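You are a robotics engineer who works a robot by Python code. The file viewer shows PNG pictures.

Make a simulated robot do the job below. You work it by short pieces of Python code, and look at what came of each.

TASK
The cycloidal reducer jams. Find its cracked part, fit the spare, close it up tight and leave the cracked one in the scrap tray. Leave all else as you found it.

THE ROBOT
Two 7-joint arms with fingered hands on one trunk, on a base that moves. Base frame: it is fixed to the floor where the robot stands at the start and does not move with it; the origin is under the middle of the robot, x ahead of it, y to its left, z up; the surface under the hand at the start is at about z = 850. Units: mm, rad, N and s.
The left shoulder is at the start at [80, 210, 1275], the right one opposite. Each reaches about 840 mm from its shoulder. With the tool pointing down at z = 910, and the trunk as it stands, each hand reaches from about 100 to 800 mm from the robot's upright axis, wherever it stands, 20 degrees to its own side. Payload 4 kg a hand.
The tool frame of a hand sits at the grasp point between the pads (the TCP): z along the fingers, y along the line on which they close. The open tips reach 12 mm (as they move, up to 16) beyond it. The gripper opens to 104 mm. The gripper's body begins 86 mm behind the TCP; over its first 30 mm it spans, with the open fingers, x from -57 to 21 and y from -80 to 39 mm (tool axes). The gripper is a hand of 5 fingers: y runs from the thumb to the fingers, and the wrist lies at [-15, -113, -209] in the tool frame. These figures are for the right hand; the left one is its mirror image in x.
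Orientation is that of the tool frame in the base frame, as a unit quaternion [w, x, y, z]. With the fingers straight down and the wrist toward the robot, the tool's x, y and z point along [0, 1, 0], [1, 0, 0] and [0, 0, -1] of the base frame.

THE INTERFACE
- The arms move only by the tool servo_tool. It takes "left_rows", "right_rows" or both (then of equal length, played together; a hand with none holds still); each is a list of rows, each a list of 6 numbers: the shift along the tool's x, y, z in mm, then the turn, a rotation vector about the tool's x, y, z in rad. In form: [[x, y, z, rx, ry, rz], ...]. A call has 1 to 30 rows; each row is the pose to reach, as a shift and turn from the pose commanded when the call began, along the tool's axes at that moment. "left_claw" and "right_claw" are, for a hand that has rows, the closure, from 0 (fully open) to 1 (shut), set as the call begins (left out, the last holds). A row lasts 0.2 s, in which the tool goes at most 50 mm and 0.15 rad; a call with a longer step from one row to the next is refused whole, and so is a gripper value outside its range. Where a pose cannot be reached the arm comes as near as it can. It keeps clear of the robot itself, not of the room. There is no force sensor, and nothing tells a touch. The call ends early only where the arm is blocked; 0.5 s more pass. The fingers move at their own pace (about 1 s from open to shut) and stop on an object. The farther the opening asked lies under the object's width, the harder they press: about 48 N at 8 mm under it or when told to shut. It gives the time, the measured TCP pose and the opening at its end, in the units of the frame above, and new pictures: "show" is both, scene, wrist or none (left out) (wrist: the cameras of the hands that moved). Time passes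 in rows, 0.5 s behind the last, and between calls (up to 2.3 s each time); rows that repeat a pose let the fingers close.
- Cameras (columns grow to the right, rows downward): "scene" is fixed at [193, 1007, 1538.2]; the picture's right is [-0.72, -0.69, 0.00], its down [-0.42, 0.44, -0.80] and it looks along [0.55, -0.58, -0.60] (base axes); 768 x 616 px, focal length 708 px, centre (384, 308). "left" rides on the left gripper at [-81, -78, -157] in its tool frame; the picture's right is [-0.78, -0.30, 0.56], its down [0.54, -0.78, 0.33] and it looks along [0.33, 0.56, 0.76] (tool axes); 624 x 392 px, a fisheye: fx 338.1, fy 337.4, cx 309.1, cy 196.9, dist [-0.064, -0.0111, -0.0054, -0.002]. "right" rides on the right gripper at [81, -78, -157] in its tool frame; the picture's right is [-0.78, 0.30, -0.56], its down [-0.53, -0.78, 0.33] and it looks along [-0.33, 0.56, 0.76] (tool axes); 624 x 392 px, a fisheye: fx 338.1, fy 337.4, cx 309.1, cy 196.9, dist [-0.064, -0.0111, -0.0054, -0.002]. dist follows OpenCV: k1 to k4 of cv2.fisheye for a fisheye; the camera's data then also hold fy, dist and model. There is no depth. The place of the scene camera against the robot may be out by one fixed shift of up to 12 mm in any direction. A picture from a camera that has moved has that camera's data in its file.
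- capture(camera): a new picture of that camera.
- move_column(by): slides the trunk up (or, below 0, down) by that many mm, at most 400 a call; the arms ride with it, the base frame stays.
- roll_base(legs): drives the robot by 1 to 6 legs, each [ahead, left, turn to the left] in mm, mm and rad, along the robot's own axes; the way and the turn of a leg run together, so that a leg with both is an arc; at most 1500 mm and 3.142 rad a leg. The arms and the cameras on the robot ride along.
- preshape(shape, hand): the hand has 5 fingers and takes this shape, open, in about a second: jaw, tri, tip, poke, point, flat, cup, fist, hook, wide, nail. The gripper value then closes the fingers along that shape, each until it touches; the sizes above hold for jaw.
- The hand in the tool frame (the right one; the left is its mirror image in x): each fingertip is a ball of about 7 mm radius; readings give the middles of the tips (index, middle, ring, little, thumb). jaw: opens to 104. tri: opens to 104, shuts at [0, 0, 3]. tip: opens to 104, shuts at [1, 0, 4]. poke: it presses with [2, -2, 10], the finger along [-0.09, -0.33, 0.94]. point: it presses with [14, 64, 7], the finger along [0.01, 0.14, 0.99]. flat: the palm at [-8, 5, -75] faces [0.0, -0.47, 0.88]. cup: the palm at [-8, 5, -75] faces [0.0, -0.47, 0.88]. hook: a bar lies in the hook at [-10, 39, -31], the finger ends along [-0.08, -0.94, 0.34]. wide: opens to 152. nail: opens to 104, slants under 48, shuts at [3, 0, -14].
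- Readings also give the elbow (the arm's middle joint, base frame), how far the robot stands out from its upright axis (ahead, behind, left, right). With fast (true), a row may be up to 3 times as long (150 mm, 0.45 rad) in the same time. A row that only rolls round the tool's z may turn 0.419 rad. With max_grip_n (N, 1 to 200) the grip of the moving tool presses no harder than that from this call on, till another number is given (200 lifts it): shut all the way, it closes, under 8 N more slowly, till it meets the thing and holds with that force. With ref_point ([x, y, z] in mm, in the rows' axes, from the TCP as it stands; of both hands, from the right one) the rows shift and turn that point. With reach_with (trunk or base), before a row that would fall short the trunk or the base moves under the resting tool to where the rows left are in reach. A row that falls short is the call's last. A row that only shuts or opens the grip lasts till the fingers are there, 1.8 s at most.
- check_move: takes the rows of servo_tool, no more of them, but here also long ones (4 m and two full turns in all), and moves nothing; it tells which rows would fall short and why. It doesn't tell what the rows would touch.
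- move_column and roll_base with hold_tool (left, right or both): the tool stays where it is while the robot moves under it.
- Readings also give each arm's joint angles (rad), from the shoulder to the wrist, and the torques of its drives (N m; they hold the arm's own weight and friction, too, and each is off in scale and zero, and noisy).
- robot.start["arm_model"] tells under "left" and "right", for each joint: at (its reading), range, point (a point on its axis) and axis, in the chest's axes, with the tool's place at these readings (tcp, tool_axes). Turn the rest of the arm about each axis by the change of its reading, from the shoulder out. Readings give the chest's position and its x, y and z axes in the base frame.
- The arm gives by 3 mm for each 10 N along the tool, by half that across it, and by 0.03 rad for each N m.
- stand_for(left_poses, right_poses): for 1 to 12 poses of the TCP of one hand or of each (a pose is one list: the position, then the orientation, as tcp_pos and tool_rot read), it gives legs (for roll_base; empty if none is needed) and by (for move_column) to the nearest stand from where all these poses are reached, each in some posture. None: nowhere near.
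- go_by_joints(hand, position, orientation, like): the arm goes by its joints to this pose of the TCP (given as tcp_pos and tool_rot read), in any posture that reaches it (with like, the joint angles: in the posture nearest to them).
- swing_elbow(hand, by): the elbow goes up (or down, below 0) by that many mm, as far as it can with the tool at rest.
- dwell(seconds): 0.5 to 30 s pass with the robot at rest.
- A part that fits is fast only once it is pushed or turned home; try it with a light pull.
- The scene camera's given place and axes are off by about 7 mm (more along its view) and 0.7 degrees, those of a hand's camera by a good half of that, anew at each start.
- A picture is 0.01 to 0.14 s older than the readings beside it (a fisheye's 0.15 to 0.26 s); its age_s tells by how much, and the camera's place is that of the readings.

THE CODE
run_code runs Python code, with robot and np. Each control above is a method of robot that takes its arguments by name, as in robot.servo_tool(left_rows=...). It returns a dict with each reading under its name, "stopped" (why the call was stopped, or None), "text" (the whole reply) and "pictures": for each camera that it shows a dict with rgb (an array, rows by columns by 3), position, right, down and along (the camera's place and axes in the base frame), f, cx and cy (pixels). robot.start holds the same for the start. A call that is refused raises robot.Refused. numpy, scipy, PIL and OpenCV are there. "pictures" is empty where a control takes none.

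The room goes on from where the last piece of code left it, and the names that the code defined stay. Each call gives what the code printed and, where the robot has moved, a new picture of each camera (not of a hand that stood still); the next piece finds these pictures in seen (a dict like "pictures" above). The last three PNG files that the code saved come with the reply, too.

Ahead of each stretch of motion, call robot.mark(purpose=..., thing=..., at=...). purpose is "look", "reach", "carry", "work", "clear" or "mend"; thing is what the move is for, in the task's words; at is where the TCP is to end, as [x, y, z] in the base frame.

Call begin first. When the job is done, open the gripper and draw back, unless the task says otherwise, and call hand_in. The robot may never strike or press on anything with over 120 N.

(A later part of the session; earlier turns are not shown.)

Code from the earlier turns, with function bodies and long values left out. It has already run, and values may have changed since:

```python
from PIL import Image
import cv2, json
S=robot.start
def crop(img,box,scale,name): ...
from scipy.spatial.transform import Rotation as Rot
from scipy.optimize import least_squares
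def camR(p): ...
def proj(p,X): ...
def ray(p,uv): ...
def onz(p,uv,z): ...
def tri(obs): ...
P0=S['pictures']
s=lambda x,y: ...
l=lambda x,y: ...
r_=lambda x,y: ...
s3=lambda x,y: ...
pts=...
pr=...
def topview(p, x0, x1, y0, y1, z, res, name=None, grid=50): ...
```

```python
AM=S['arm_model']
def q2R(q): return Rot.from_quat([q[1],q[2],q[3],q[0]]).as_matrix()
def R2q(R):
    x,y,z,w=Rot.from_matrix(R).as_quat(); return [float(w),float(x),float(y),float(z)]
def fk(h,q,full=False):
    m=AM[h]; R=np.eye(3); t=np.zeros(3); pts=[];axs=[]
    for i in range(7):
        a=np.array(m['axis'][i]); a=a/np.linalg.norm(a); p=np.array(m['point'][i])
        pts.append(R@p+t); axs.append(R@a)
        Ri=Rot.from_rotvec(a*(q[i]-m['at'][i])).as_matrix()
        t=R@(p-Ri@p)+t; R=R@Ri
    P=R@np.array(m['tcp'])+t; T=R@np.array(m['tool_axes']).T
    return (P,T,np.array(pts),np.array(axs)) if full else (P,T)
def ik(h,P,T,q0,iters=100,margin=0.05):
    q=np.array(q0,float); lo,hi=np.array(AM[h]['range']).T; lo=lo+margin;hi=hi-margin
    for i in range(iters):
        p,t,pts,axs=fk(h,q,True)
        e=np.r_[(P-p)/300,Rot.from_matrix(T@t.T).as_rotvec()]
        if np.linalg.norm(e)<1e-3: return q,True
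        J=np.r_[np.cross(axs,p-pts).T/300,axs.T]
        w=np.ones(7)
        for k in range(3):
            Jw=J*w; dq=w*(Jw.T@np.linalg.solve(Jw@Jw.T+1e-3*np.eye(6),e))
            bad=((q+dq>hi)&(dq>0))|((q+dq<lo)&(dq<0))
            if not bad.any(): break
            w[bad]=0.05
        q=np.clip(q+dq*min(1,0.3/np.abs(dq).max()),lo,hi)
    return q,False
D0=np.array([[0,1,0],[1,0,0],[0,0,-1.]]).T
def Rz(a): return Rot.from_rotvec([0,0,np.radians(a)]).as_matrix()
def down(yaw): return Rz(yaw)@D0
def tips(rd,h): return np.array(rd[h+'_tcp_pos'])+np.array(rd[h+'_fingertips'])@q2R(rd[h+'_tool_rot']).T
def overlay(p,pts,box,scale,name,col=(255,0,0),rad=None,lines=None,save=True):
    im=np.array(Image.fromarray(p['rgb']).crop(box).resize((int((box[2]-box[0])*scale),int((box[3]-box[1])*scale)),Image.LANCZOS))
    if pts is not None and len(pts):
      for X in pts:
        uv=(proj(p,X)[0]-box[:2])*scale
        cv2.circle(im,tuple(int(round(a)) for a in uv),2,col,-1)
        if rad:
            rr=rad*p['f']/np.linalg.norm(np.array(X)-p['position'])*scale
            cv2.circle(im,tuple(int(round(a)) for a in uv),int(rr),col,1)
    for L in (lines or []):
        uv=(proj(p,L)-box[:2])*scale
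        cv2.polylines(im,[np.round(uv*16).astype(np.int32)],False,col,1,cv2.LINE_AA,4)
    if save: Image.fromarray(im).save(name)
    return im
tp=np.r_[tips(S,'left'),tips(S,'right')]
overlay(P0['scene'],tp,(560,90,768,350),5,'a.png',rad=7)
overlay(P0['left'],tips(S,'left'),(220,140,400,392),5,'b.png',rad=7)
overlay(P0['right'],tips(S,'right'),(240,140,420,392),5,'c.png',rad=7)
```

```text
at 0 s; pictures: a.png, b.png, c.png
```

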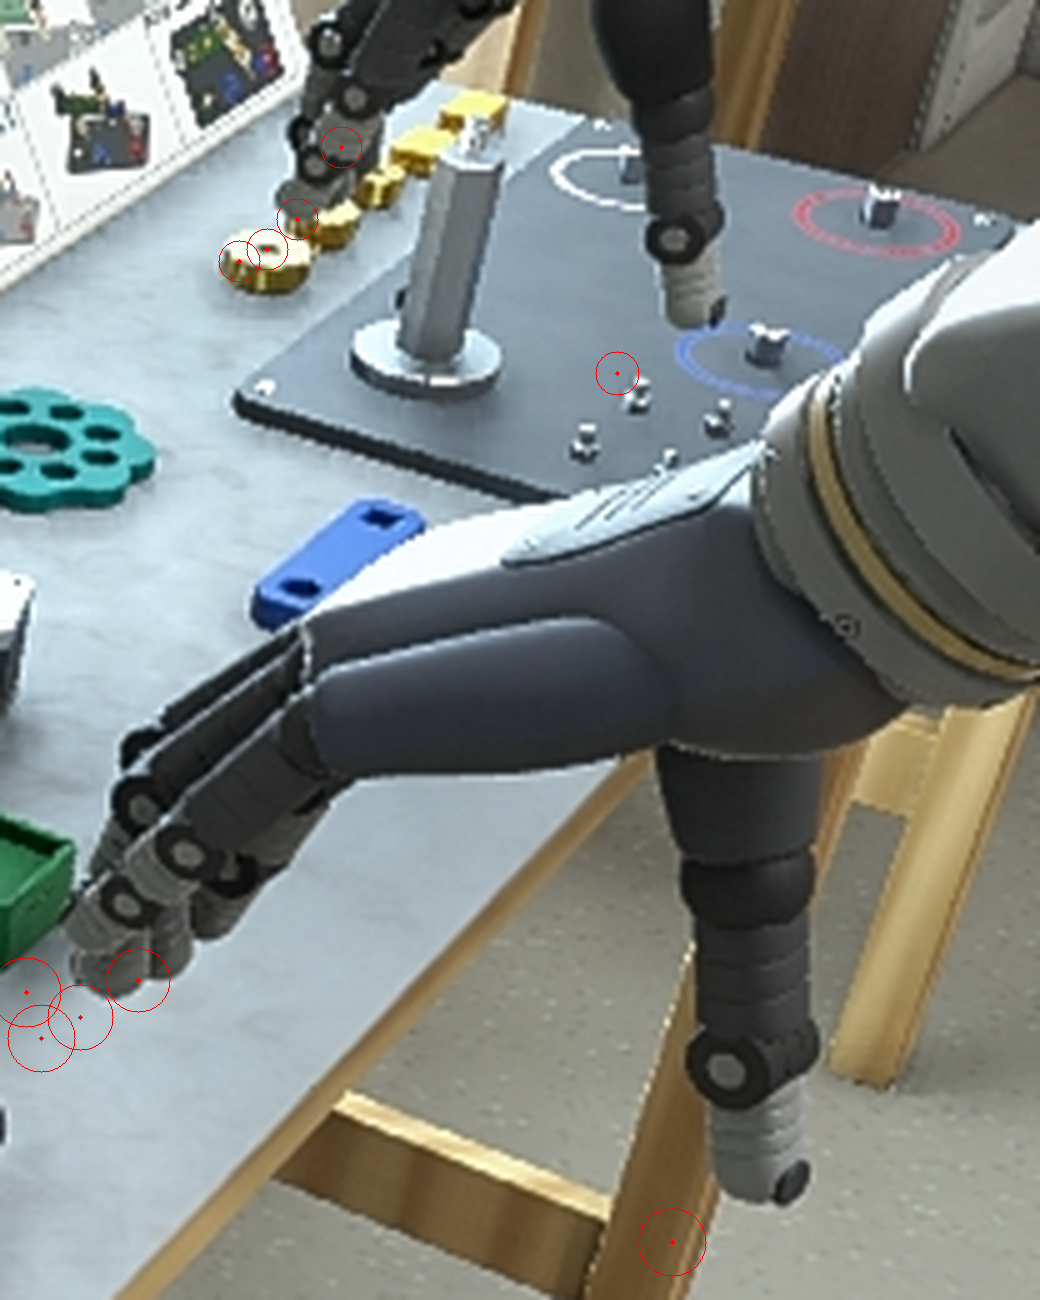

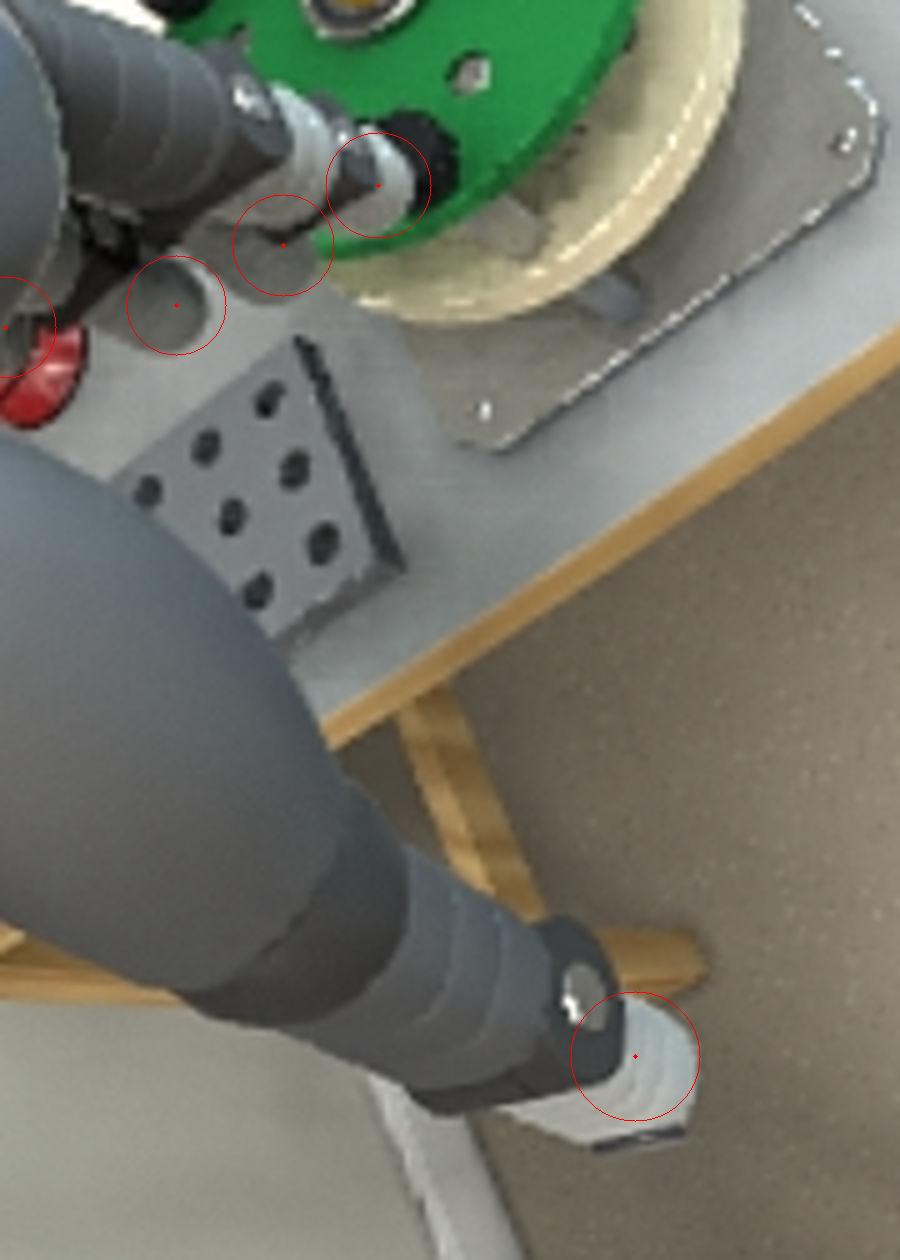

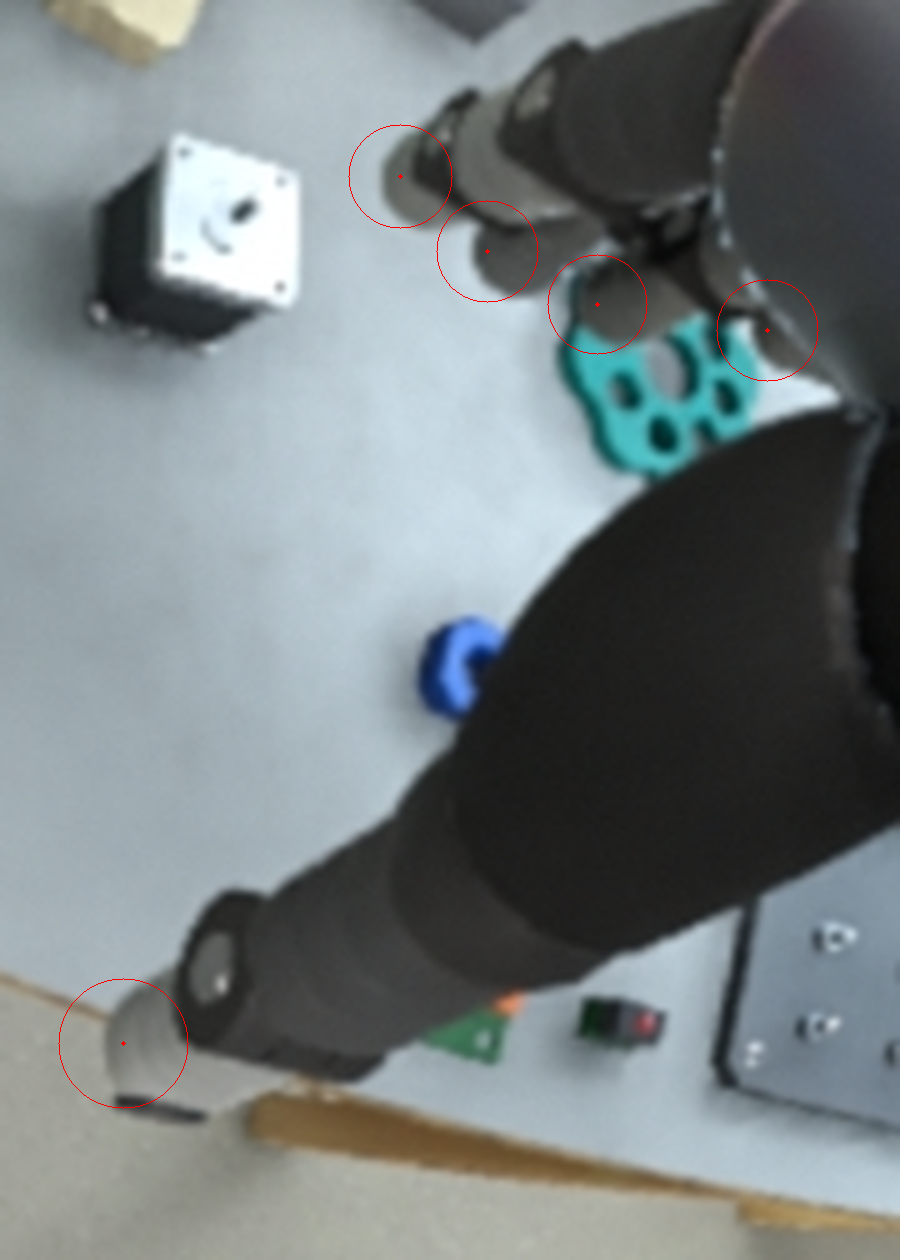

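```python
VIEWS={}; OBS=[]; FIX=[]
def addview(name,pic,cam,rd=None):
    VIEWS[name]=dict(pic=pic,cam=cam,rd=rd)
for c in ('scene','left','right'): addview(c[0]+'0',P0[c],c,S)
CAL={'scene':np.zeros(6),'left':np.zeros(6),'right':np.zeros(6)}
def corr(pic,cam,d=None,dv=None):
    d=CAL[cam] if d is None else d
    if dv is not None: d=d+dv
    R=camR(pic); q=dict(pic); q['position']=np.array(pic['position'])+R@d[:3]
    R2=R@Rot.from_rotvec(d[3:]/1000).as_matrix(); q['right'],q['down'],q['along']=R2.T
    return q
for k,(a,b) in pts.items(): OBS+= [('s0',k,a,0.5),('l0',k,b,0.5)]
for k,(a,b) in pr.items():
    if k not in('gear','nutA'): OBS.append(('s0',k,a,0.5))
    OBS.append(('r0',k,b,0.7))
tl=lambda x,y:np.array([660,250])*0+np.array([x,y])
# more from the left picture
lp=lambda X:proj(P0['left'],X)[0]
rp=lambda X:proj(P0['right'],X)[0]
tv=lambda u,v,y1:[1200-v*0.9,y1-u*0.9,865]
OBS+=[('l0','spool',lp(tv(774,641,950)),0.6),('l0','greenhex',lp(tv(923,512,950)),0.6)]
s5=lambda x,y:np.array([560+x/5,90+y/5]); l5=lambda x,y:np.array([220+x/5,140+y/5]); r5=lambda x,y:np.array([240+x/5,140+y/5])
TL,TR=tips(S,'left'),tips(S,'right')
FIX+=[('s0',TL[4],s5(748,1168),1.2),('s0',TL[2],s5(112,963),1.2),('s0',TR[4],s5(688,302),1.2),('s0',TR[0],s5(303,197),1.5),
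('l0',TL[0],l5(368,184),2),('l0',TL[1],l5(274,258),2),('l0',TL[2],l5(162,305),2),('l0',TL[4],l5(635,1062),3),
('r0',TR[0],r5(428,182),2),('r0',TR[1],r5(516,253),2),('r0',TR[2],r5(625,300),2),('r0',TR[4],r5(168,1045),3)]
PT={}; DV={}
def BA(verbose=True,vs=(0.3,1.2),extra=None):
    names=sorted({o[1] for o in OBS}); vn=[v for v in VIEWS if VIEWS[v]['cam']!='scene' and any(o[0]==v for o in OBS)]
    for n in names:
        if n not in PT:
            PT[n]=tri([(corr(VIEWS[o[0]]['pic'],VIEWS[o[0]]['cam']),o[2]) for o in OBS if o[1]==n])[0]
    x0=np.r_[CAL['scene'],CAL['left'],CAL['right'],np.concatenate([DV.get(v,np.zeros(6)) for v in vn]),np.concatenate([PT[n] for n in names])]
    ci={'scene':0,'left':6,'right':12}; o0=18+6*len(vn)
    byv={}
    for o in OBS: byv.setdefault(o[0],[]).append(o)
    def res(x):
        r=[x[0:3]/9,x[3:6]/10,x[6:9]/2.5,x[9:12]/5,x[12:15]/2.5,x[15:18]/5]
        for i,v in enumerate(vn): r+=[x[18+6*i:21+6*i]/vs[0],x[21+6*i:24+6*i]/vs[1]]
        X=x[o0:].reshape(-1,3); cams={}
        for v,os_ in byv.items():
            c=VIEWS[v]['cam']; dv=x[18+6*vn.index(v):24+6*vn.index(v)] if v in vn else None
            cams[v]=cp=corr(VIEWS[v]['pic'],c,x[ci[c]:ci[c]+6],dv)
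            r.append(((proj(cp,X[[names.index(o[1]) for o in os_]])-np.array([o[2] for o in os_]))/np.array([o[3] for o in os_])[:,None]).ravel())
        for v,Xf,uv,sg in FIX: r.append((proj(cams[v],Xf)[0]-uv)/sg)
        if extra: r.append(extra(dict(zip(names,X))))
        return np.concatenate(r)
    so=least_squares(res,x0,loss='soft_l1',f_scale=2)
    x=so.x
    for c in ci: CAL[c]=x[ci[c]:ci[c]+6]
    for i,v in enumerate(vn): DV[v]=x[18+6*i:24+6*i]
    for i,n in enumerate(names): PT[n]=x[o0+3*i:o0+3*i+3]
    cov=np.linalg.inv(so.jac.T@so.jac); sd=np.sqrt(np.diag(cov))
    if verbose:
        print('cost',so.cost,len(so.fun))
        for c in ci: print(c,CAL[c],sd[ci[c]:ci[c]+6])
        for i,n in enumerate(names): print(n,PT[n],sd[o0+3*i:o0+3*i+3],max(np.abs(proj(V(o[0]),PT[n])[0]-o[2]).max() for o in OBS if o[1]==n).round(1))
def V(v): return corr(VIEWS[v]['pic'],VIEWS[v]['cam'],None,DV.get(v))
def flat(X):
    h=[X[k][2] for k in X if k[0]=='h' and k[1].isdigit()]; b=[X[k][2] for k in X if k.startswith('blk')]
    return np.r_[(h-np.mean(h))/0.3,(b-np.mean(b))/0.3,(X['scr1'][2]-X['scr2'][2])/0.5,(X['nutA'][2]-X['nutB'][2])/0.5]
BA(extra=flat)
```

```text
cost 15.05778265635635 161
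scene [ -4.17   5.14  -2.74  -9.6  -14.68   8.65] [2.97 2.41 4.41 2.94 3.04 3.15]
left [ 1.02 -0.39  0.94 -0.64  0.89  0.68] [1.06 1.07 1.33 3.32 3.41 2.69]
right [-3.49 -0.02 -1.1  -0.05 -1.77 -4.43] [1.15 1.07 1.63 3.7  3.86 3.01]
blk1 [617.74 617.71 866.63] [1.82 1.84 2.16] 0.1
blk2 [588.41 615.92 866.64] [1.68 1.81 2.16] 0.1
blk3 [558.59 613.85 866.61] [1.55 1.78 2.16] 0.0
blk5 [586.51 645.25 866.6 ] [1.71 1.94 2.16] 0.2
bluesp [1074.55  181.45  880.16] [4.57 2.25 3.49] 0.2
gear [899.75 415.38 859.53] [3.19 1.61 2.85] 0.2
greenhex [733.78 121.78 868.88] [2.11 1.6  2.58] 0.6
h1 [682.8  447.01 962.29] [1.81 1.16 1.67] 0.2
h2 [650.44 432.66 962.34] [1.63 1.09 1.66] 0.1
h3 [616.44 442.39 962.31] [1.47 1.07 1.66] 0.3
h8 [690.61 513.2  962.27] [1.92 1.33 1.68] 0.2
h9 [698.99 478.85 962.35] [1.93 1.25 1.68] 0.2
hexsp [921.45 244.95 904.22] [3.18 1.67 2.75] 0.1
hub [647.17 484.08 975.25] [1.7  1.17 1.72] 0.0
motor [755.14  11.57 912.99] [2.59 2.39 3.21] 1.6
nutA [676.58 418.54 977.83] [1.69 1.1  1.68] 0.3
nutB [690.39 542.   977.93] [1.99 1.43 1.7 ] 0.6
orange [934.36 -34.77 961.76] [4.   3.03 3.1 ] 0.0
scr1 [582.57 409.52 857.87] [1.5  1.23 2.17] 0.2
scr2 [572.88 548.78 857.84] [1.57 1.53 2.16] 0.1
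spool [611.59 256.25 879.1 ] [1.5  1.26 2.07] 0.2
teal [ 838.79 -171.79  861.49] [4.48 5.49 4.95] 0.4
at 0 s; pictures: none, as the robot has not moved
```

```python
def circ(c,r,z=None,n=72):
    a=np.linspace(0,2*np.pi,n); return np.c_[c[0]+r*np.cos(a),c[1]+r*np.sin(a),np.full(n,c[2] if z is None else z)]
C=PT['hub'][:2].copy()
nC=onz(V('s0'),s(740,445),977.9)[0]; print('nutC',nC)
for n in (PT['nutA'],PT['nutB'],nC): d=n[:2]-C; print(np.hypot(*d),np.degrees(np.arctan2(d[1],d[0])))
for n in ('h1','h2','h3','h8','h9'): d=PT[n][:2]-C; print(n,np.hypot(*d),np.degrees(np.arctan2(d[1],d[0])))
L=[circ(C,84,964),circ(C,84,958),circ(C,12,975.3),circ(C,23.5,967),circ(C,84,921),circ(C,84,909)]+[circ(n,12,z) for n in (PT['nutA'],PT['nutB'],nC) for z in (977.9,964)]
overlay(V('s0'),None,(340,270,510,430),8,'a.png',lines=L)
overlay(V('l0'),None,(230,70,390,220),8,'b.png',lines=L)
topview(V('s0'),770,910,-250,-100,859,0.15,'c.png',grid=10)
```

```text
nutC [576.32 491.64 977.9 ]
71.8372363879886 -65.82913995080182
72.2666260217143 53.267244549770346
71.24316470059571 173.91197588610834
h1 51.424410524060455 -46.13914435007516
h2 51.53322016700119 -86.35371857939661
h3 51.79571219072061 -126.38841916721418
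h8 52.30020627479711 33.830416765851915
h9 52.091762116781844 -5.764611696738248
at 0 s; pictures: a.png, b.png, c.png
```

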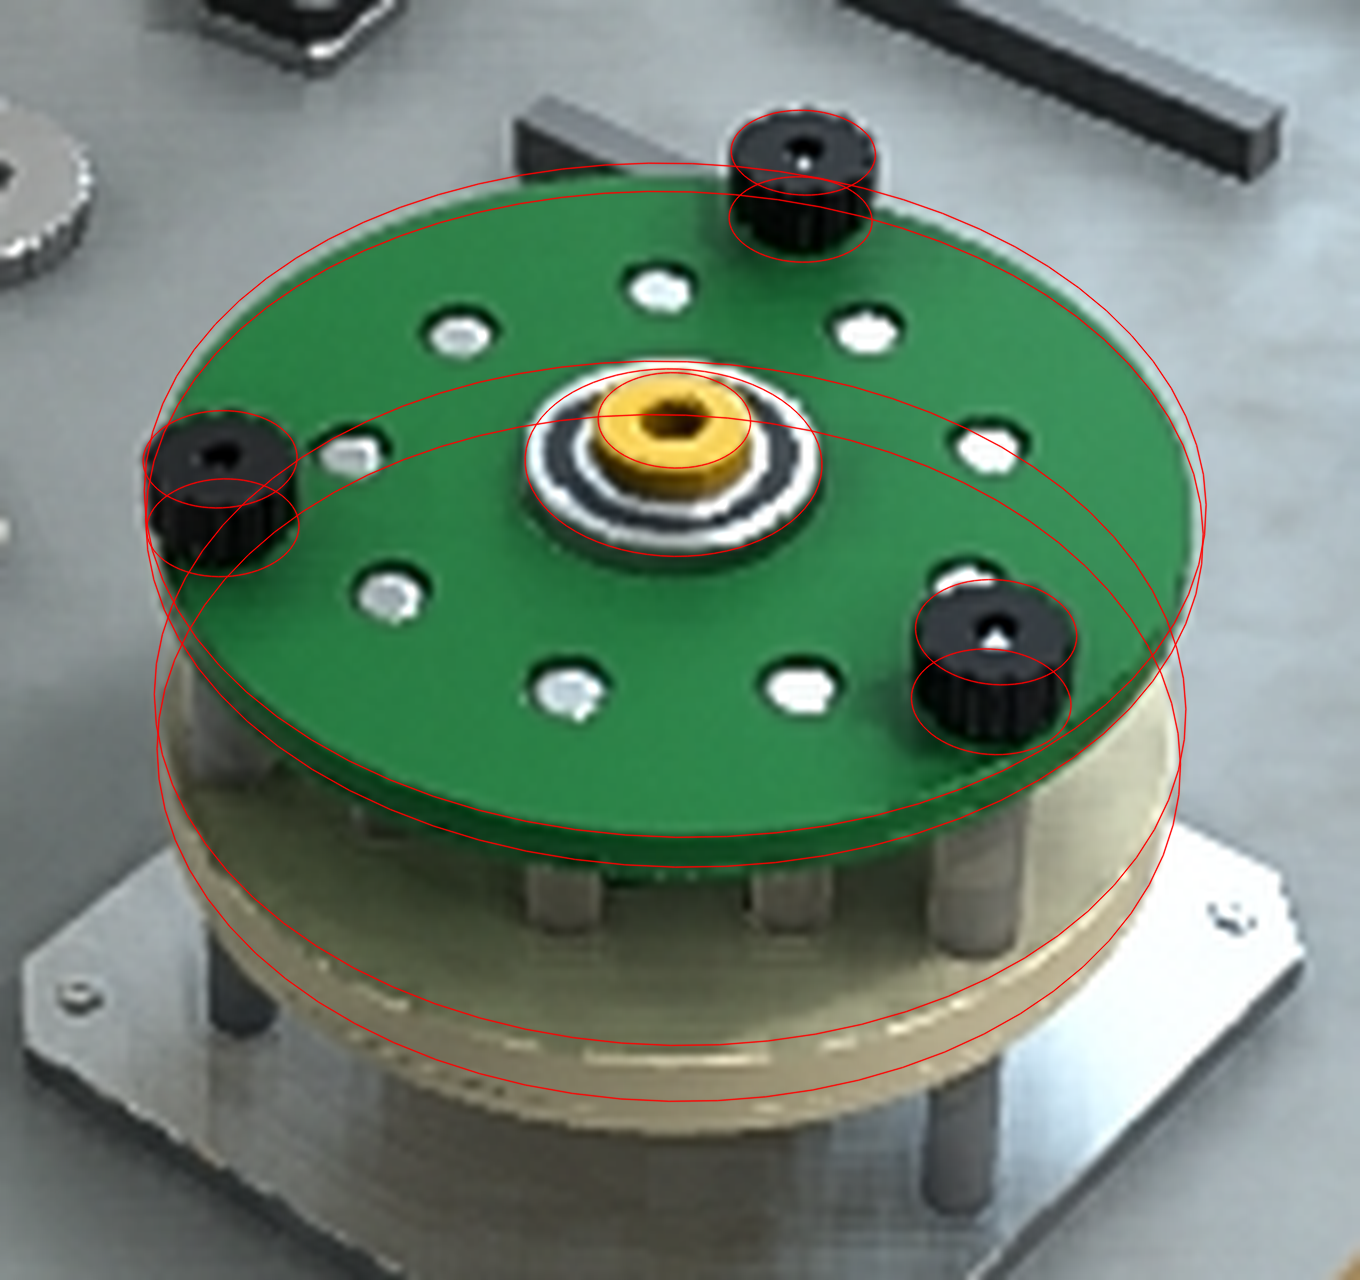

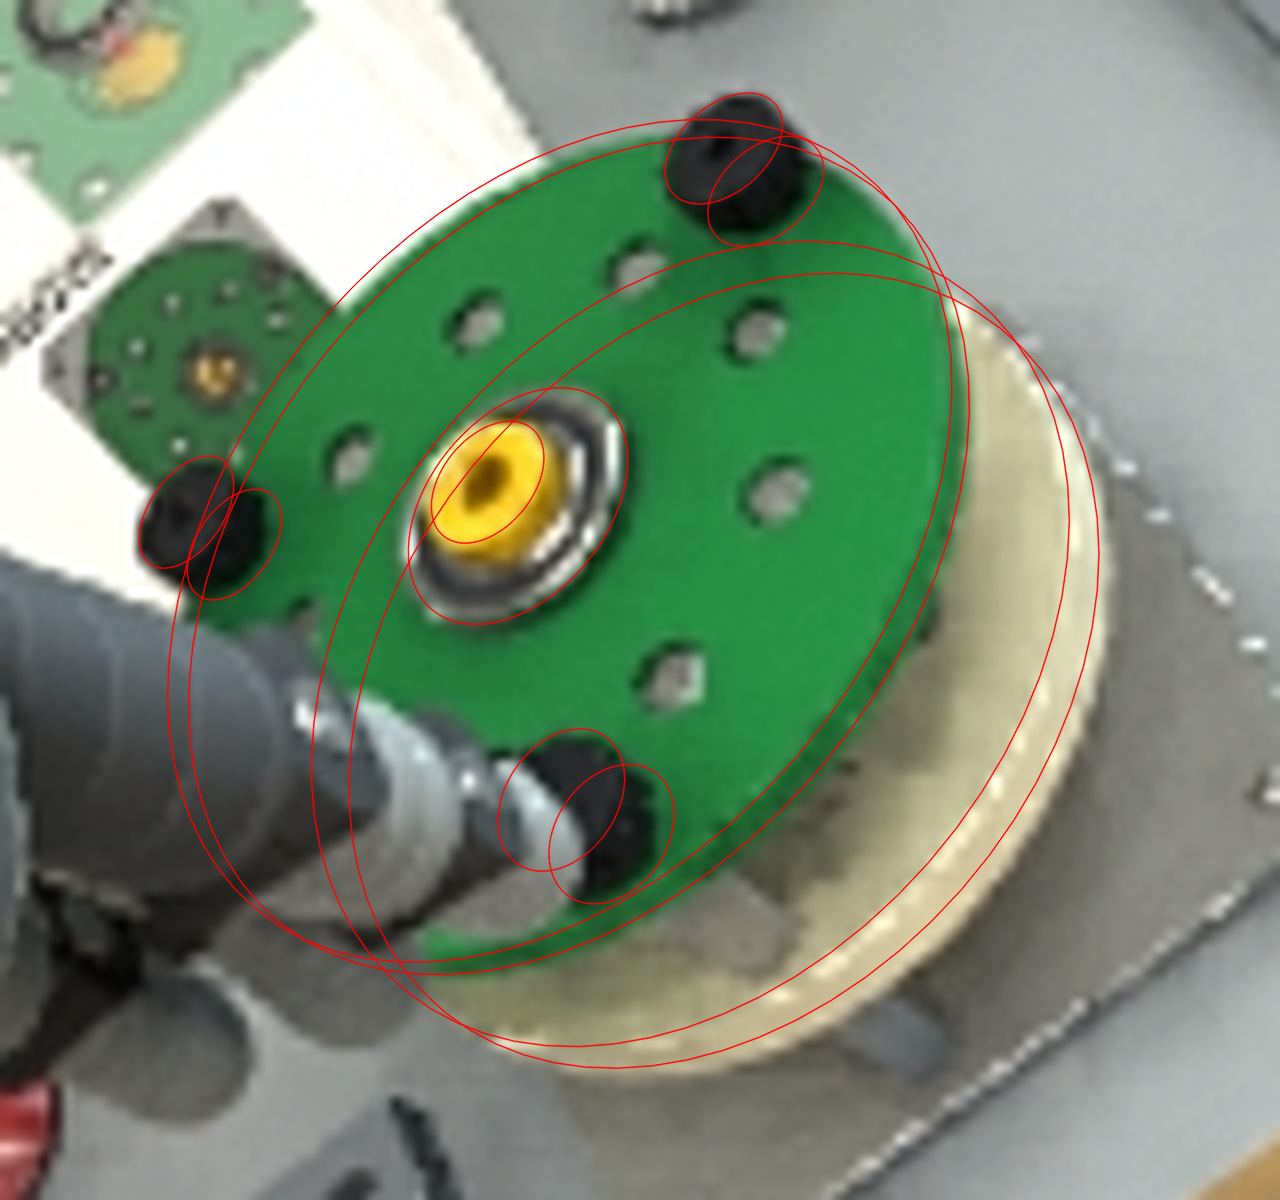

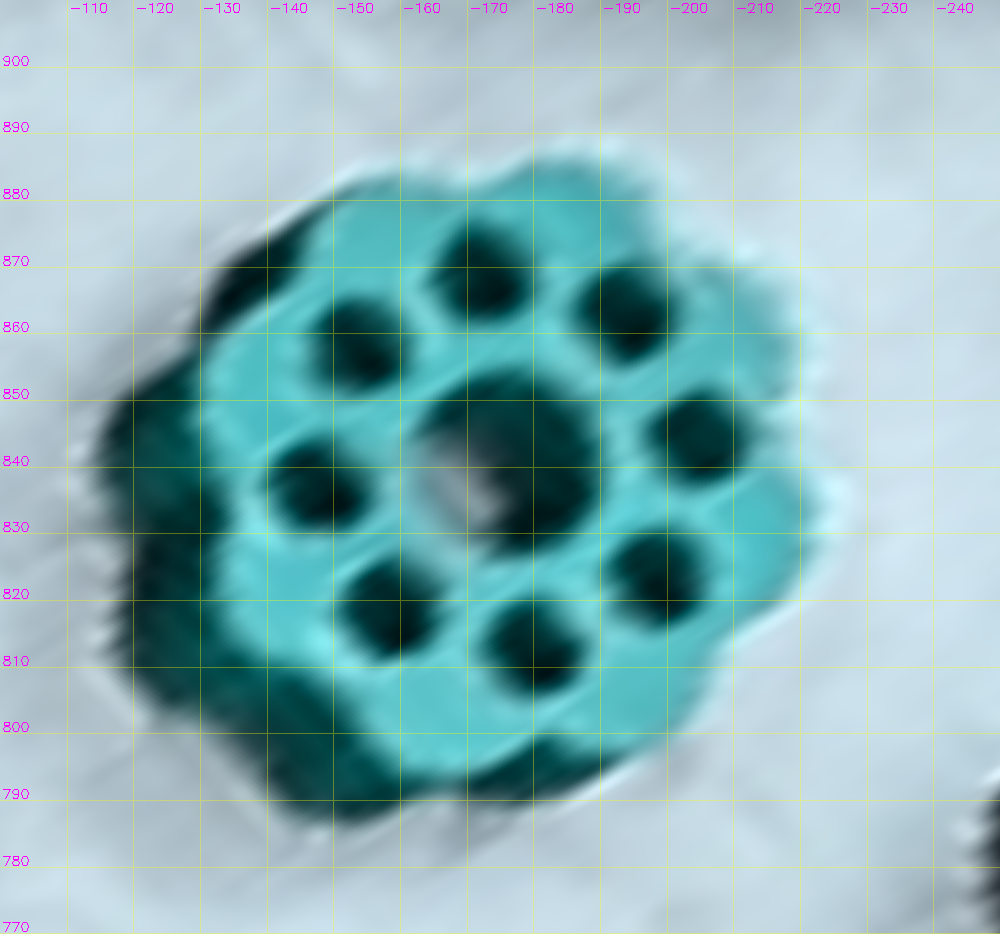

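```python
import time
def _rod(a,t):
    K=np.array([[0,-a[2],a[1]],[a[2],0,-a[0]],[-a[1],a[0],0]]); return np.eye(3)+np.sin(t)*K+(1-np.cos(t))*K@K
_AX={h:np.array(AM[h]['axis'])/np.linalg.norm(AM[h]['axis'],axis=1)[:,None] for h in AM}; _PP={h:np.array(AM[h]['point']) for h in AM}
def fk(h,q,full=False):
    m=AM[h]; R=np.eye(3); t=np.zeros(3); pts=[];axs=[]
    for i in range(7):
        a=_AX[h][i]; p=_PP[h][i]
        pts.append(R@p+t); axs.append(R@a)
        Ri=_rod(a,q[i]-m['at'][i]); t=R@(p-Ri@p)+t; R=R@Ri
    P=R@np.array(m['tcp'])+t; T=R@np.array(m['tool_axes']).T
    return (P,T,np.array(pts),np.array(axs)) if full else (P,T)
def tochest(B,P,T,dz=0):
    R=Rz(B[2]); return R.T@(np.array(P,float)-[B[0],B[1],1274.8+dz])-[3.4,2.2,0],R.T@T
def yawrange(h,B,P,y0,dz=0,tilt=None):
    q0,ok=ik(h,*tochest(B,P,down(y0),dz),AM[h]['at'],200)
    if not ok: return None
    out=[]
    for sg in(-1,1):
        q=q0;y=y0
        while abs(y-y0)<250:
            q2,ok=ik(h,*tochest(B,P,down(y+10*sg),dz),q,25)
            if not ok: break
            q=q2;y+=10*sg
        out.append(y)
    return out
NUT={'A':PT['nutA'].copy(),'B':PT['nutB'].copy(),'C':nC.copy()}
for B in [(250,230,0),(230,300,0),(150,250,0)]:
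  for dz in (0,120):
    print(B,dz,'L',[yawrange('left',B,NUT[k]-[0,0,6],-20,dz) for k in 'ABC'],'R',[yawrange('right',B,NUT[k]-[0,0,6],50,dz) for k in 'ABC'],'spare',yawrange('right',B,[840,-175,860],-20,dz),'tray R',yawrange('right',B,[1030,290,870],15,dz),'L',yawrange('left',B,[1030,290,870],-15,dz))
```

```text
(250, 230, 0) 0 L [[-220, 200], [-190, 220], [-230, 100]] R [[-70, 150], [-10, 110], [-60, 170]] spare [-120, 60] tray R None L None
(250, 230, 0) 120 L [[-210, 80], [-180, 40], [-240, 120]] R [[-50, 140], [10, 90], [-40, 150]] spare [-80, 30] tray R None L None
(230, 300, 0) 0 L [[-220, 190], [-200, 200], [-240, 110]] R [[-100, 180], [-40, 120], [-100, 200]] spare [-100, 30] tray R None L None
(230, 300, 0) 120 L [[-30, 80], [-190, 50], [-240, 120]] R [[-80, 150], [-20, 110], [-70, 170]] spare [-60, -10] tray R None L None
(150, 250, 0) 0 L [[-190, 170], [-160, 180], [-210, 210]] R [[-50, 110], [10, 70], [-50, 140]] spare [-60, 10] tray R None L None
(150, 250, 0) 120 L [[-150, 160], [-120, 150], [-200, 70]] R [[-30, 100], None, [-30, 120]] spare None tray R None L None
at 0 s; pictures: none, as the robot has not moved
```

```python
topview(V('s0'),480,1150,120,900,851,0.6,'a.png')
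topview(V('l0'),480,1150,120,900,851,0.6,'b.png')
for B in [(260,170,0),(280,150,0),(260,200,10)]:
  for dz in (-120,0,100):
    print(B,dz,'L',[yawrange('left',B,NUT[k]-[0,0,6],-20,dz) for k in 'ABC'],'R',yawrange('right',B,[647,484,925],60,dz),'spare',yawrange('right',B,[840,-175,860],-20,dz),'tray R',yawrange('right',B,[1030,290,870],25,dz),'L',yawrange('left',B,[1030,290,870],-5,dz))
Lp=[list(NUT[k]-[0,0,6])+R2q(down(y)) for k in 'ABC' for y in(-110,70)]+[[1030,290,870]+R2q(down(-5))]
Rp=[[840,-175,860]+R2q(down(-10)),[647,484,925]+R2q(down(55))]
print(robot.stand_for(left_poses=Lp,right_poses=Rp))
```

```text
(260, 170, 0) -120 L [[-210, 120], [-170, 160], [-210, 110]] R [-20, 130] spare [-140, 100] tray R None L [-15, 15]
(260, 170, 0) 0 L [[-210, 220], [-180, 220], [-220, 90]] R [-10, 120] spare [-120, 80] tray R None L None
(260, 170, 0) 100 L [[-210, 80], [-170, 220], [-220, 110]] R [0, 100] spare [-100, 50] tray R None L None
(280, 150, 0) -120 L [[-210, 120], [-170, 150], [-210, 20]] R [-20, 130] spare [-160, 120] tray R None L [-35, 35]
(280, 150, 0) 0 L [[-210, 220], [-180, 230], [-20, 90]] R [-10, 120] spare [-140, 100] tray R None L [-15, 15]
(280, 150, 0) 100 L [[-210, 80], [-170, 220], [-50, 120]] R [10, 100] spare [-110, 70] tray R None L None
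(260, 200, 10) -120 L [[-200, 120], [-170, 150], [-210, 110]] R [-50, 160] spare [-160, 110] tray R None L None
(260, 200, 10) 0 L [[-210, 200], [-180, 210], [-220, 110]] R [-40, 150] spare [-140, 80] tray R None L None
(260, 200, 10) 100 L [[-200, 90], [-170, 200], [-220, 120]] R [-30, 130] spare [-110, 60] tray R None L None
{'stopped': None, 'text': 'legs: [[525.0, 225.0, 0.0]]\nby: 100.0', 'legs': [[525.0, 225.0, 0.0]], 'by': 100.0, 'pictures': {}}
at 0 s; pictures: scene, a.png, b.png
```

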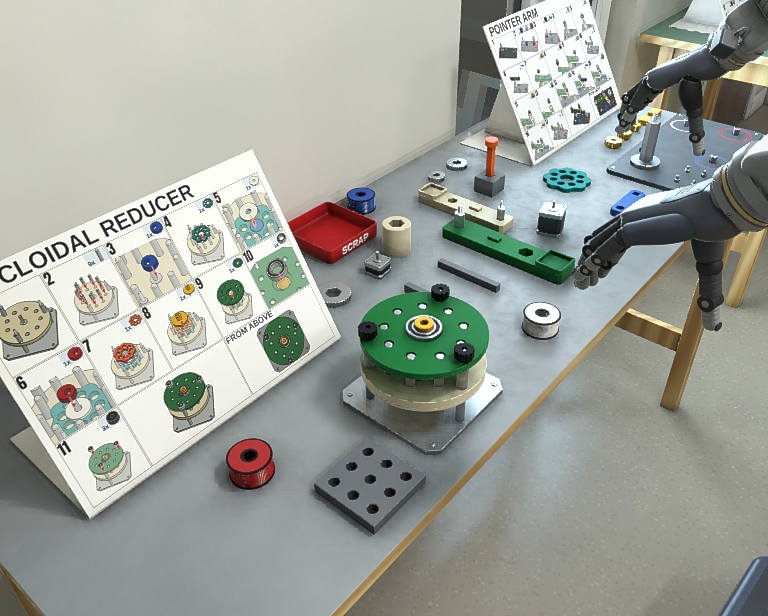

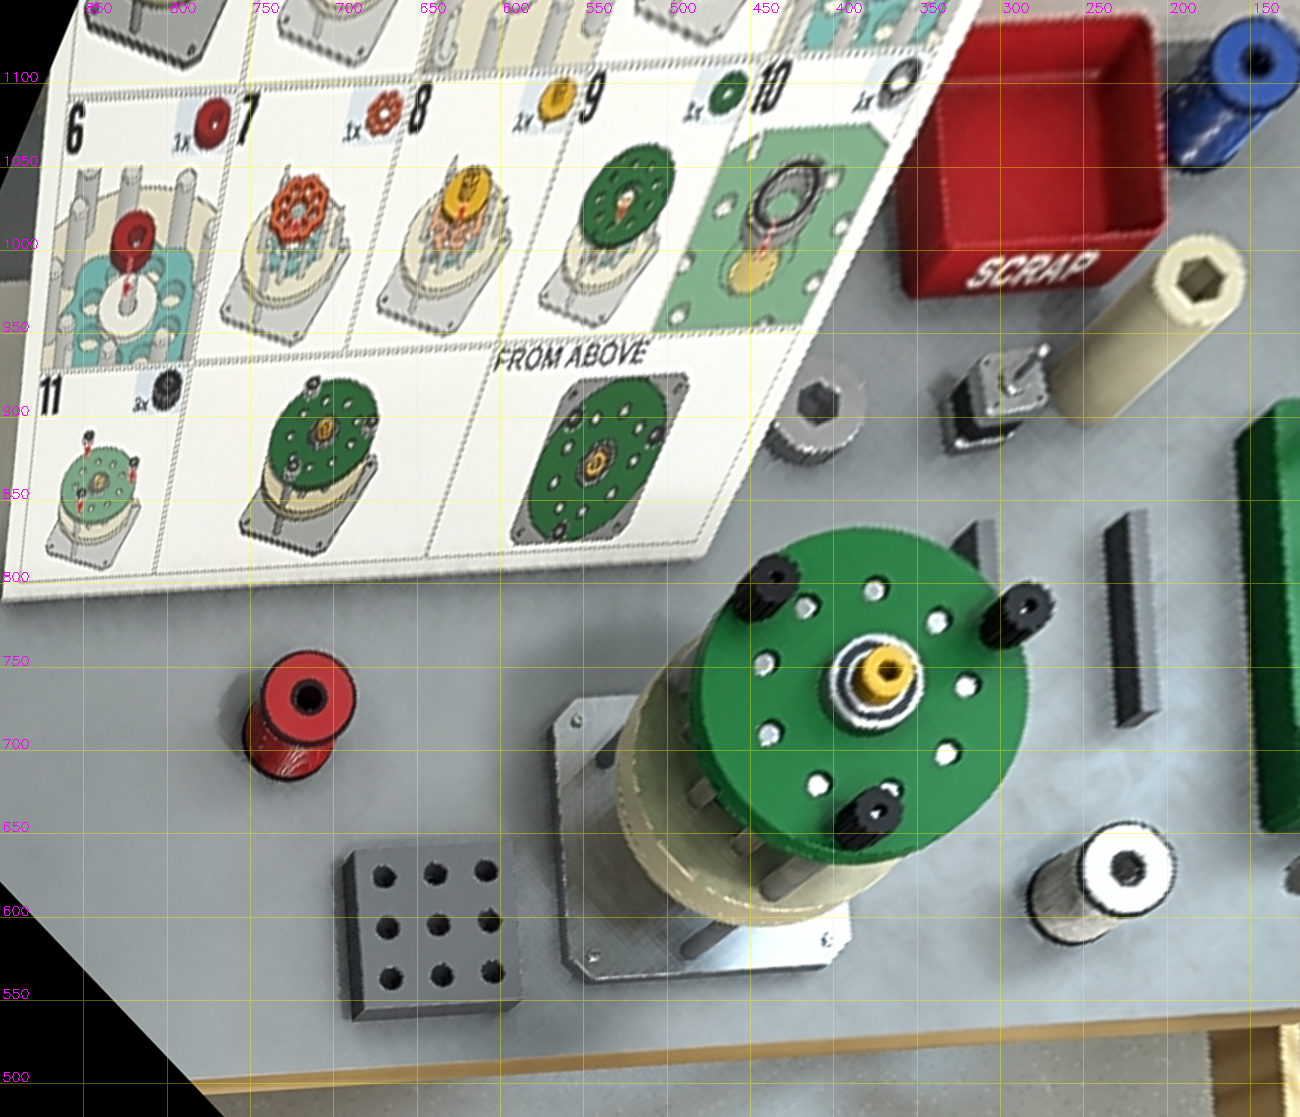

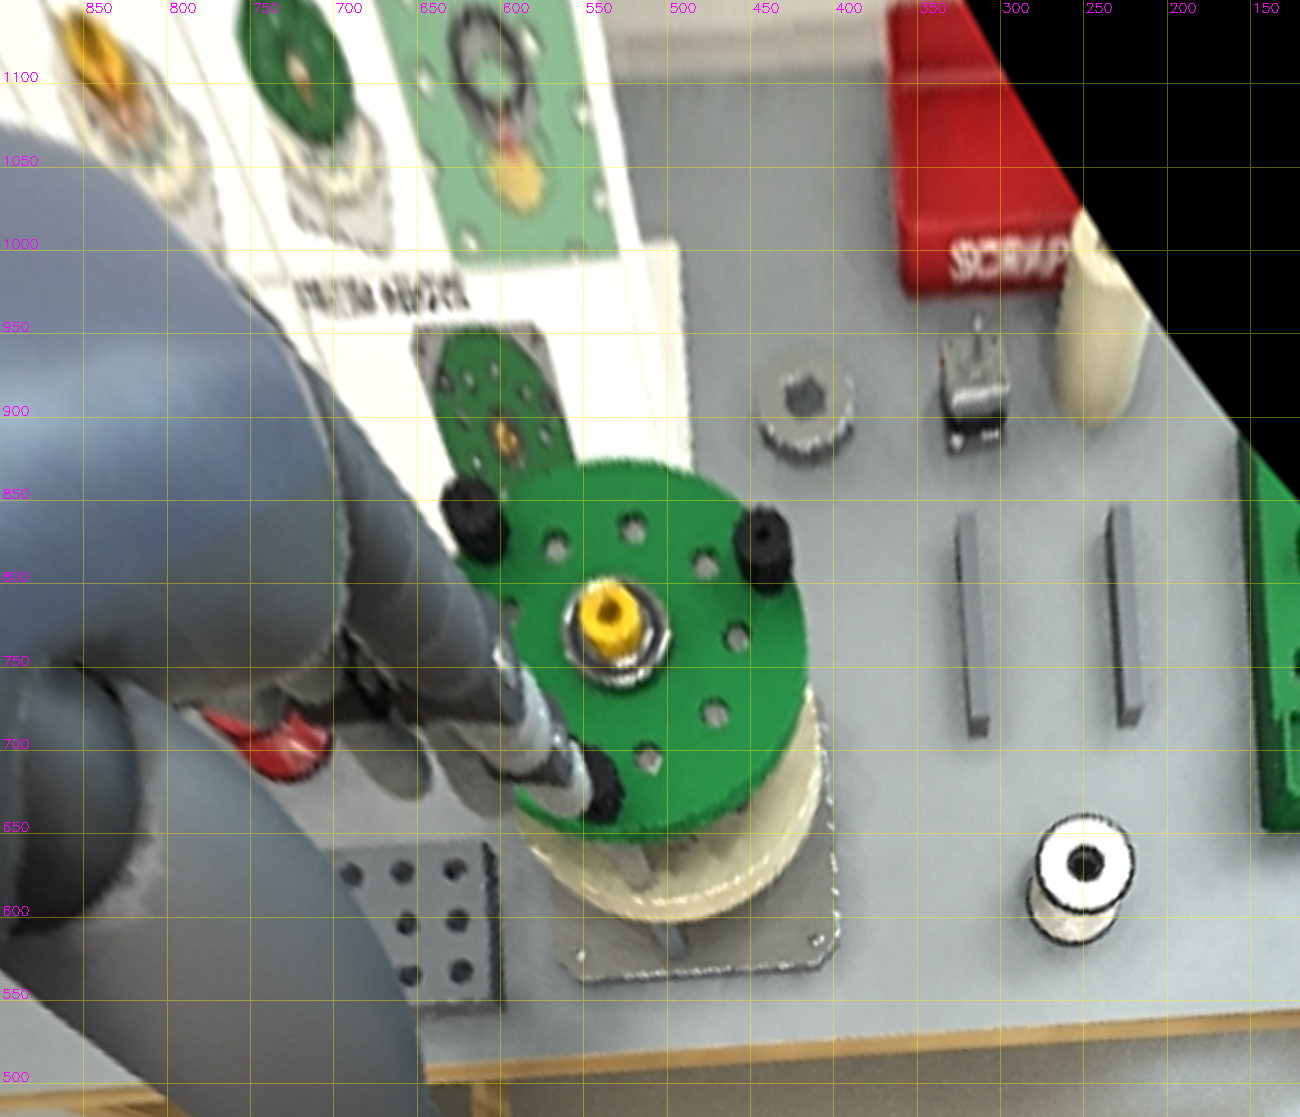

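```python
from scipy.spatial.transform import Slerp
CMD={h:(np.array(S[h+'_tcp_pos']),q2R(S[h+'_tool_rot'])) for h in('left','right')}
RD=S
def row(base,P,T): return [float(a) for a in np.r_[base[1].T@(np.array(P,float)-base[0]),Rot.from_matrix(base[1].T@T).as_rotvec()]]
def chk(h,poses,off=(0,0,0)):
    r=robot.check_move(**{h+'_rows':[row(CMD[h],np.array(P,float)-off,T) for P,T in poses]})
    return r['text']
for off in [(260,170,0),(260,170,80)]:
  for k in 'CAB':
    P=NUT[k]-[0,0,6]
    print(off,k,chk('left',[(P+[0,0,60],down(-30))]+[(P,down(y)) for y in(-60,-90,-110,-130,-150,-100,-50,0,30,50,70,90,110)],np.array(off)))
```

```text
(260, 170, 0) C every row is in reach
left fingertips at the last pose, as now bent (base frame): [[301.0, 378.0, 970.0], [285.0, 373.0, 969.0], [268.0, 368.0, 973.0], [255.0, 360.0, 991.0], [335.0, 266.0, 970.0]]
(260, 170, 0) A every row is in reach
left fingertips at the last pose, as now bent (base frame): [[401.0, 304.0, 969.0], [385.0, 300.0, 968.0], [369.0, 295.0, 972.0], [356.0, 287.0, 991.0], [436.0, 192.0, 970.0]]
(260, 170, 0) B every row is in reach
left fingertips at the last pose, as now bent (base frame): [[415.0, 428.0, 970.0], [399.0, 423.0, 969.0], [383.0, 418.0, 973.0], [369.0, 410.0, 992.0], [450.0, 316.0, 970.0]]
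(260, 170, 80) C every row is in reach
left fingertips at the last pose, as now bent (base frame): [[301.0, 378.0, 890.0], [285.0, 373.0, 889.0], [268.0, 368.0, 893.0], [255.0, 360.0, 911.0], [335.0, 266.0, 890.0]]
(260, 170, 80) A every row is in reach
left fingertips at the last pose, as now bent (base frame): [[401.0, 305.0, 889.0], [385.0, 300.0, 888.0], [369.0, 295.0, 892.0], [356.0, 287.0, 911.0], [436.0, 193.0, 890.0]]
(260, 170, 80) B every row is in reach
left fingertips at the last pose, as now bent (base frame): [[415.0, 428.0, 890.0], [399.0, 423.0, 889.0], [383.0, 418.0, 893.0], [369.0, 410.0, 912.0], [450.0, 316.0, 890.0]]
at 0 s; pictures: scene
```

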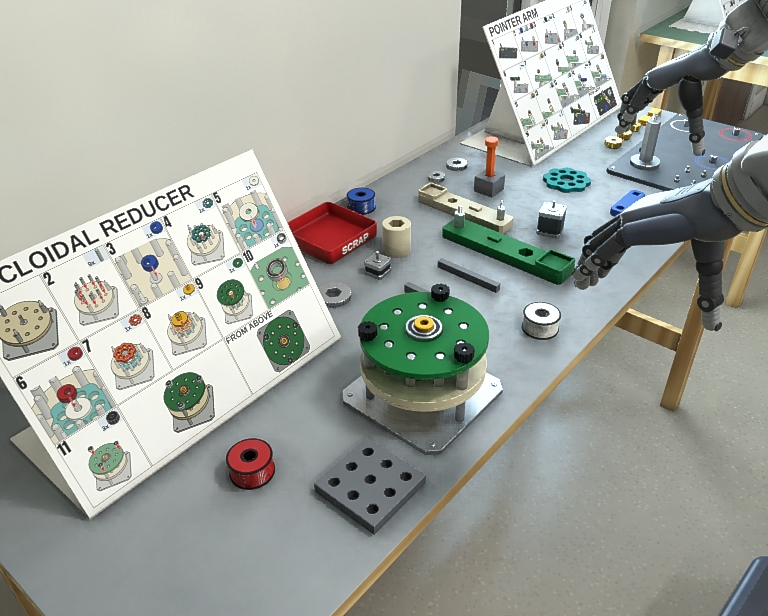

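```python
robot.mark(purpose='reach',thing='cycloidal reducer',at=[654,613,1123])
r=robot.roll_base(legs=[[260,170,0]]); print(r['text']); RD=r
```

```text
t: 2.7
left_tcp_pos: [653.3, 612.3, 1122.3]
left_tool_rot: [0.0, 0.706, 0.708, -0.001]
left_width: 103.7
left_shape: jaw
left_fingertips: [[-6.4, 57.3, 2.8], [10.8, 60.0, 4.3], [27.8, 59.3, 0.1], [42.4, 57.1, -19.8], [0.4, -58.5, 1.8]]
left_joint angles: [1.484, 0.998, -0.742, 1.883, 1.114, -1.784, -0.066]
left_joint torques: [0.28, 15.63, 2.55, 2.44, 0.28, 0.75, 0.11]
left_elbow: [347.7, 624.6, 1099.3]
right_tcp_pos: [842.8, 216.2, 1096.6]
right_tool_rot: [0.0, 0.707, 0.707, -0.001]
right_width: 103.5
right_shape: jaw
right_fingertips: [[5.6, 58.7, 2.3], [-11.2, 58.3, 3.8], [-28.1, 58.8, -0.3], [-43.1, 56.6, -19.7], [0.1, -57.9, 2.1]]
right_joint angles: [0.068, 1.854, -1.833, 1.29, 1.283, -1.194, 1.333]
right_joint torques: [0.92, 14.19, 3.73, -1.92, -0.83, 0.04, 0.05]
right_elbow: [625.6, -76.8, 1362.0]
trunk travel left (down, up): [-650.0, 190.0]
robot x, y, heading: [258.2, 170.9, 0.006]
stands out: [659.0, 270.0, 527.0, 314.0]
chest position: [263.1, 171.8, 1275.1]
chest axes: [[1.0, 0.0016, -0.0028], [-0.0016, 1.0, -0.0017], [0.0028, 0.0017, 1.0]]
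at 3 s; pictures: scene, right, left
```

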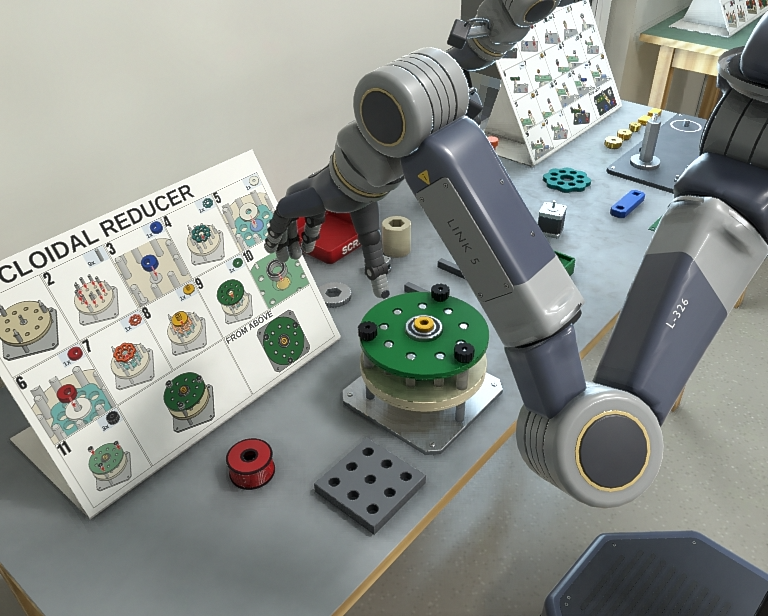

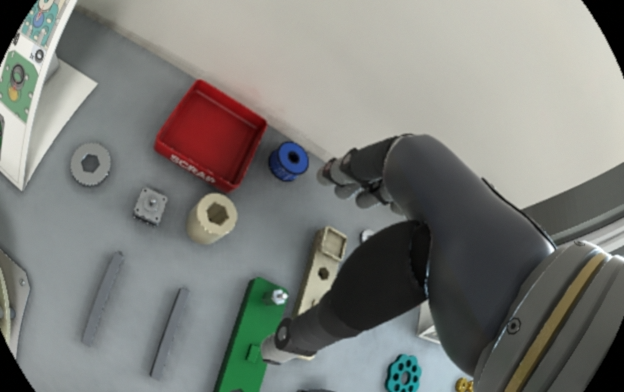

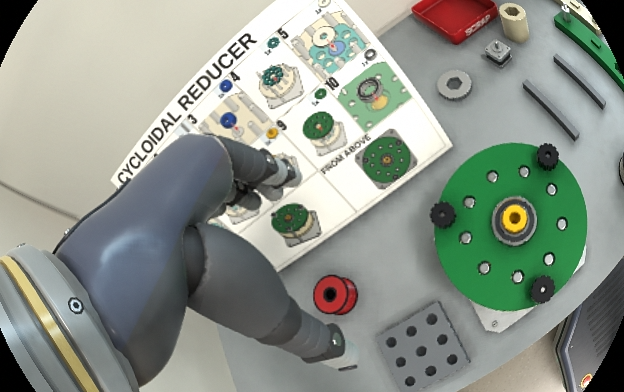

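```python
from scipy.ndimage import map_coordinates, gaussian_filter1d
addview('l1',seen['left'],'left',RD); addview('r1',seen['right'],'right',RD); addview('s1',seen['scene'],'scene',RD)
def samp(p,X,img=None):
    uv=proj(p,X)-0.5; im=p['rgb'].astype(float) if img is None else img
    if im.ndim==2: return map_coordinates(im,[uv[:,1],uv[:,0]],order=1,mode='nearest')
    return np.stack([map_coordinates(im[...,k],[uv[:,1],uv[:,0]],order=1,mode='nearest') for k in range(3)],-1)
def fitcirc(p,c,r,srch=2.5,w=(1,1,1),sign=1,arc=(0,360),fixr=False,n=48,it=3,R=None):
    c=np.array(c,float); R=np.eye(3) if R is None else R
    img=p['rgb'].astype(float)@np.array(w,float)
    a=np.radians(np.linspace(arc[0],arc[1],n,endpoint=False)); U=np.c_[np.cos(a),np.sin(a),0*a]
    for k in range(it):
        rs=np.arange(r-srch,r+srch+1e-6,0.1)
        X=c+(U@R.T)[:,None,:]*rs[None,:,None]
        v=samp(p,X.reshape(-1,3),img).reshape(n,-1)
        g=sign*gaussian_filter1d(v,4,axis=1,order=1,mode='nearest')
        gm=g.max(1); ww=np.clip(g-0.5*gm[:,None],0,None); re=(ww*rs).sum(1)/(ww.sum(1)+1e-9)
        wt=np.clip(gm/np.median(gm),0,1.0)
        A=U[:,:2] if fixr else np.c_[U[:,:2],np.ones(n)]
        so=least_squares(lambda x:(A@x-(re-r))*wt,np.zeros(A.shape[1]),loss='cauchy',f_scale=0.3)
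        c=c+R@np.r_[so.x[:2],0]
        if not fixr: r+=so.x[2]
        srch=max(srch*0.75,min(srch,1.8))
    return c,r,np.median(np.abs(so.fun))
def patch(p,c,half,res=0.2):
    return topview(p,c[0]-half,c[0]+half,c[1]-half,c[1]+half,c[2],res,grid=0)
def inview(p,X,m=8):
    u,v=proj(p,X)[0]; H,W=p['rgb'].shape[:2]
    return m<u<W-m and m<v<H-m and (np.array(X)-p['position'])@p['along']>0
def gallery(vs,feats,half=20,res=0.25,name='a.png'):
    rows_=[]
    for v in vs:
        p=V(v) if isinstance(v,str) else v; ims=[]
        for k,c in feats.items():
            im=patch(p,c,half,res); m=im.shape[0]//2
            cv2.drawMarker(im,(m,m),(255,0,255),cv2.MARKER_CROSS,8,1); cv2.putText(im,f'{v if isinstance(v,str) else ""} {k}',(2,12),0,0.4,(255,255,0),1); ims.append(im)
        rows_.append(np.hstack(ims))
    Image.fromarray(np.vstack(rows_)).save(name)
PT['redsp']=onz(V('s0'),(249.5,455.5),879.1)[0]
PT['smot']=onz(V('s0'),(377.4,252),893)[0]
gallery(['s0','l0','l1','r0','r1'],{k:PT[k] for k in ['hub','nutA','nutB','blk5','gear','hexsp','bluesp','spool','redsp']})
crop(seen['left']['rgb'],(420,125,600,335),6,'b.png')
```

```text
at 3 s; pictures: a.png, b.png
```

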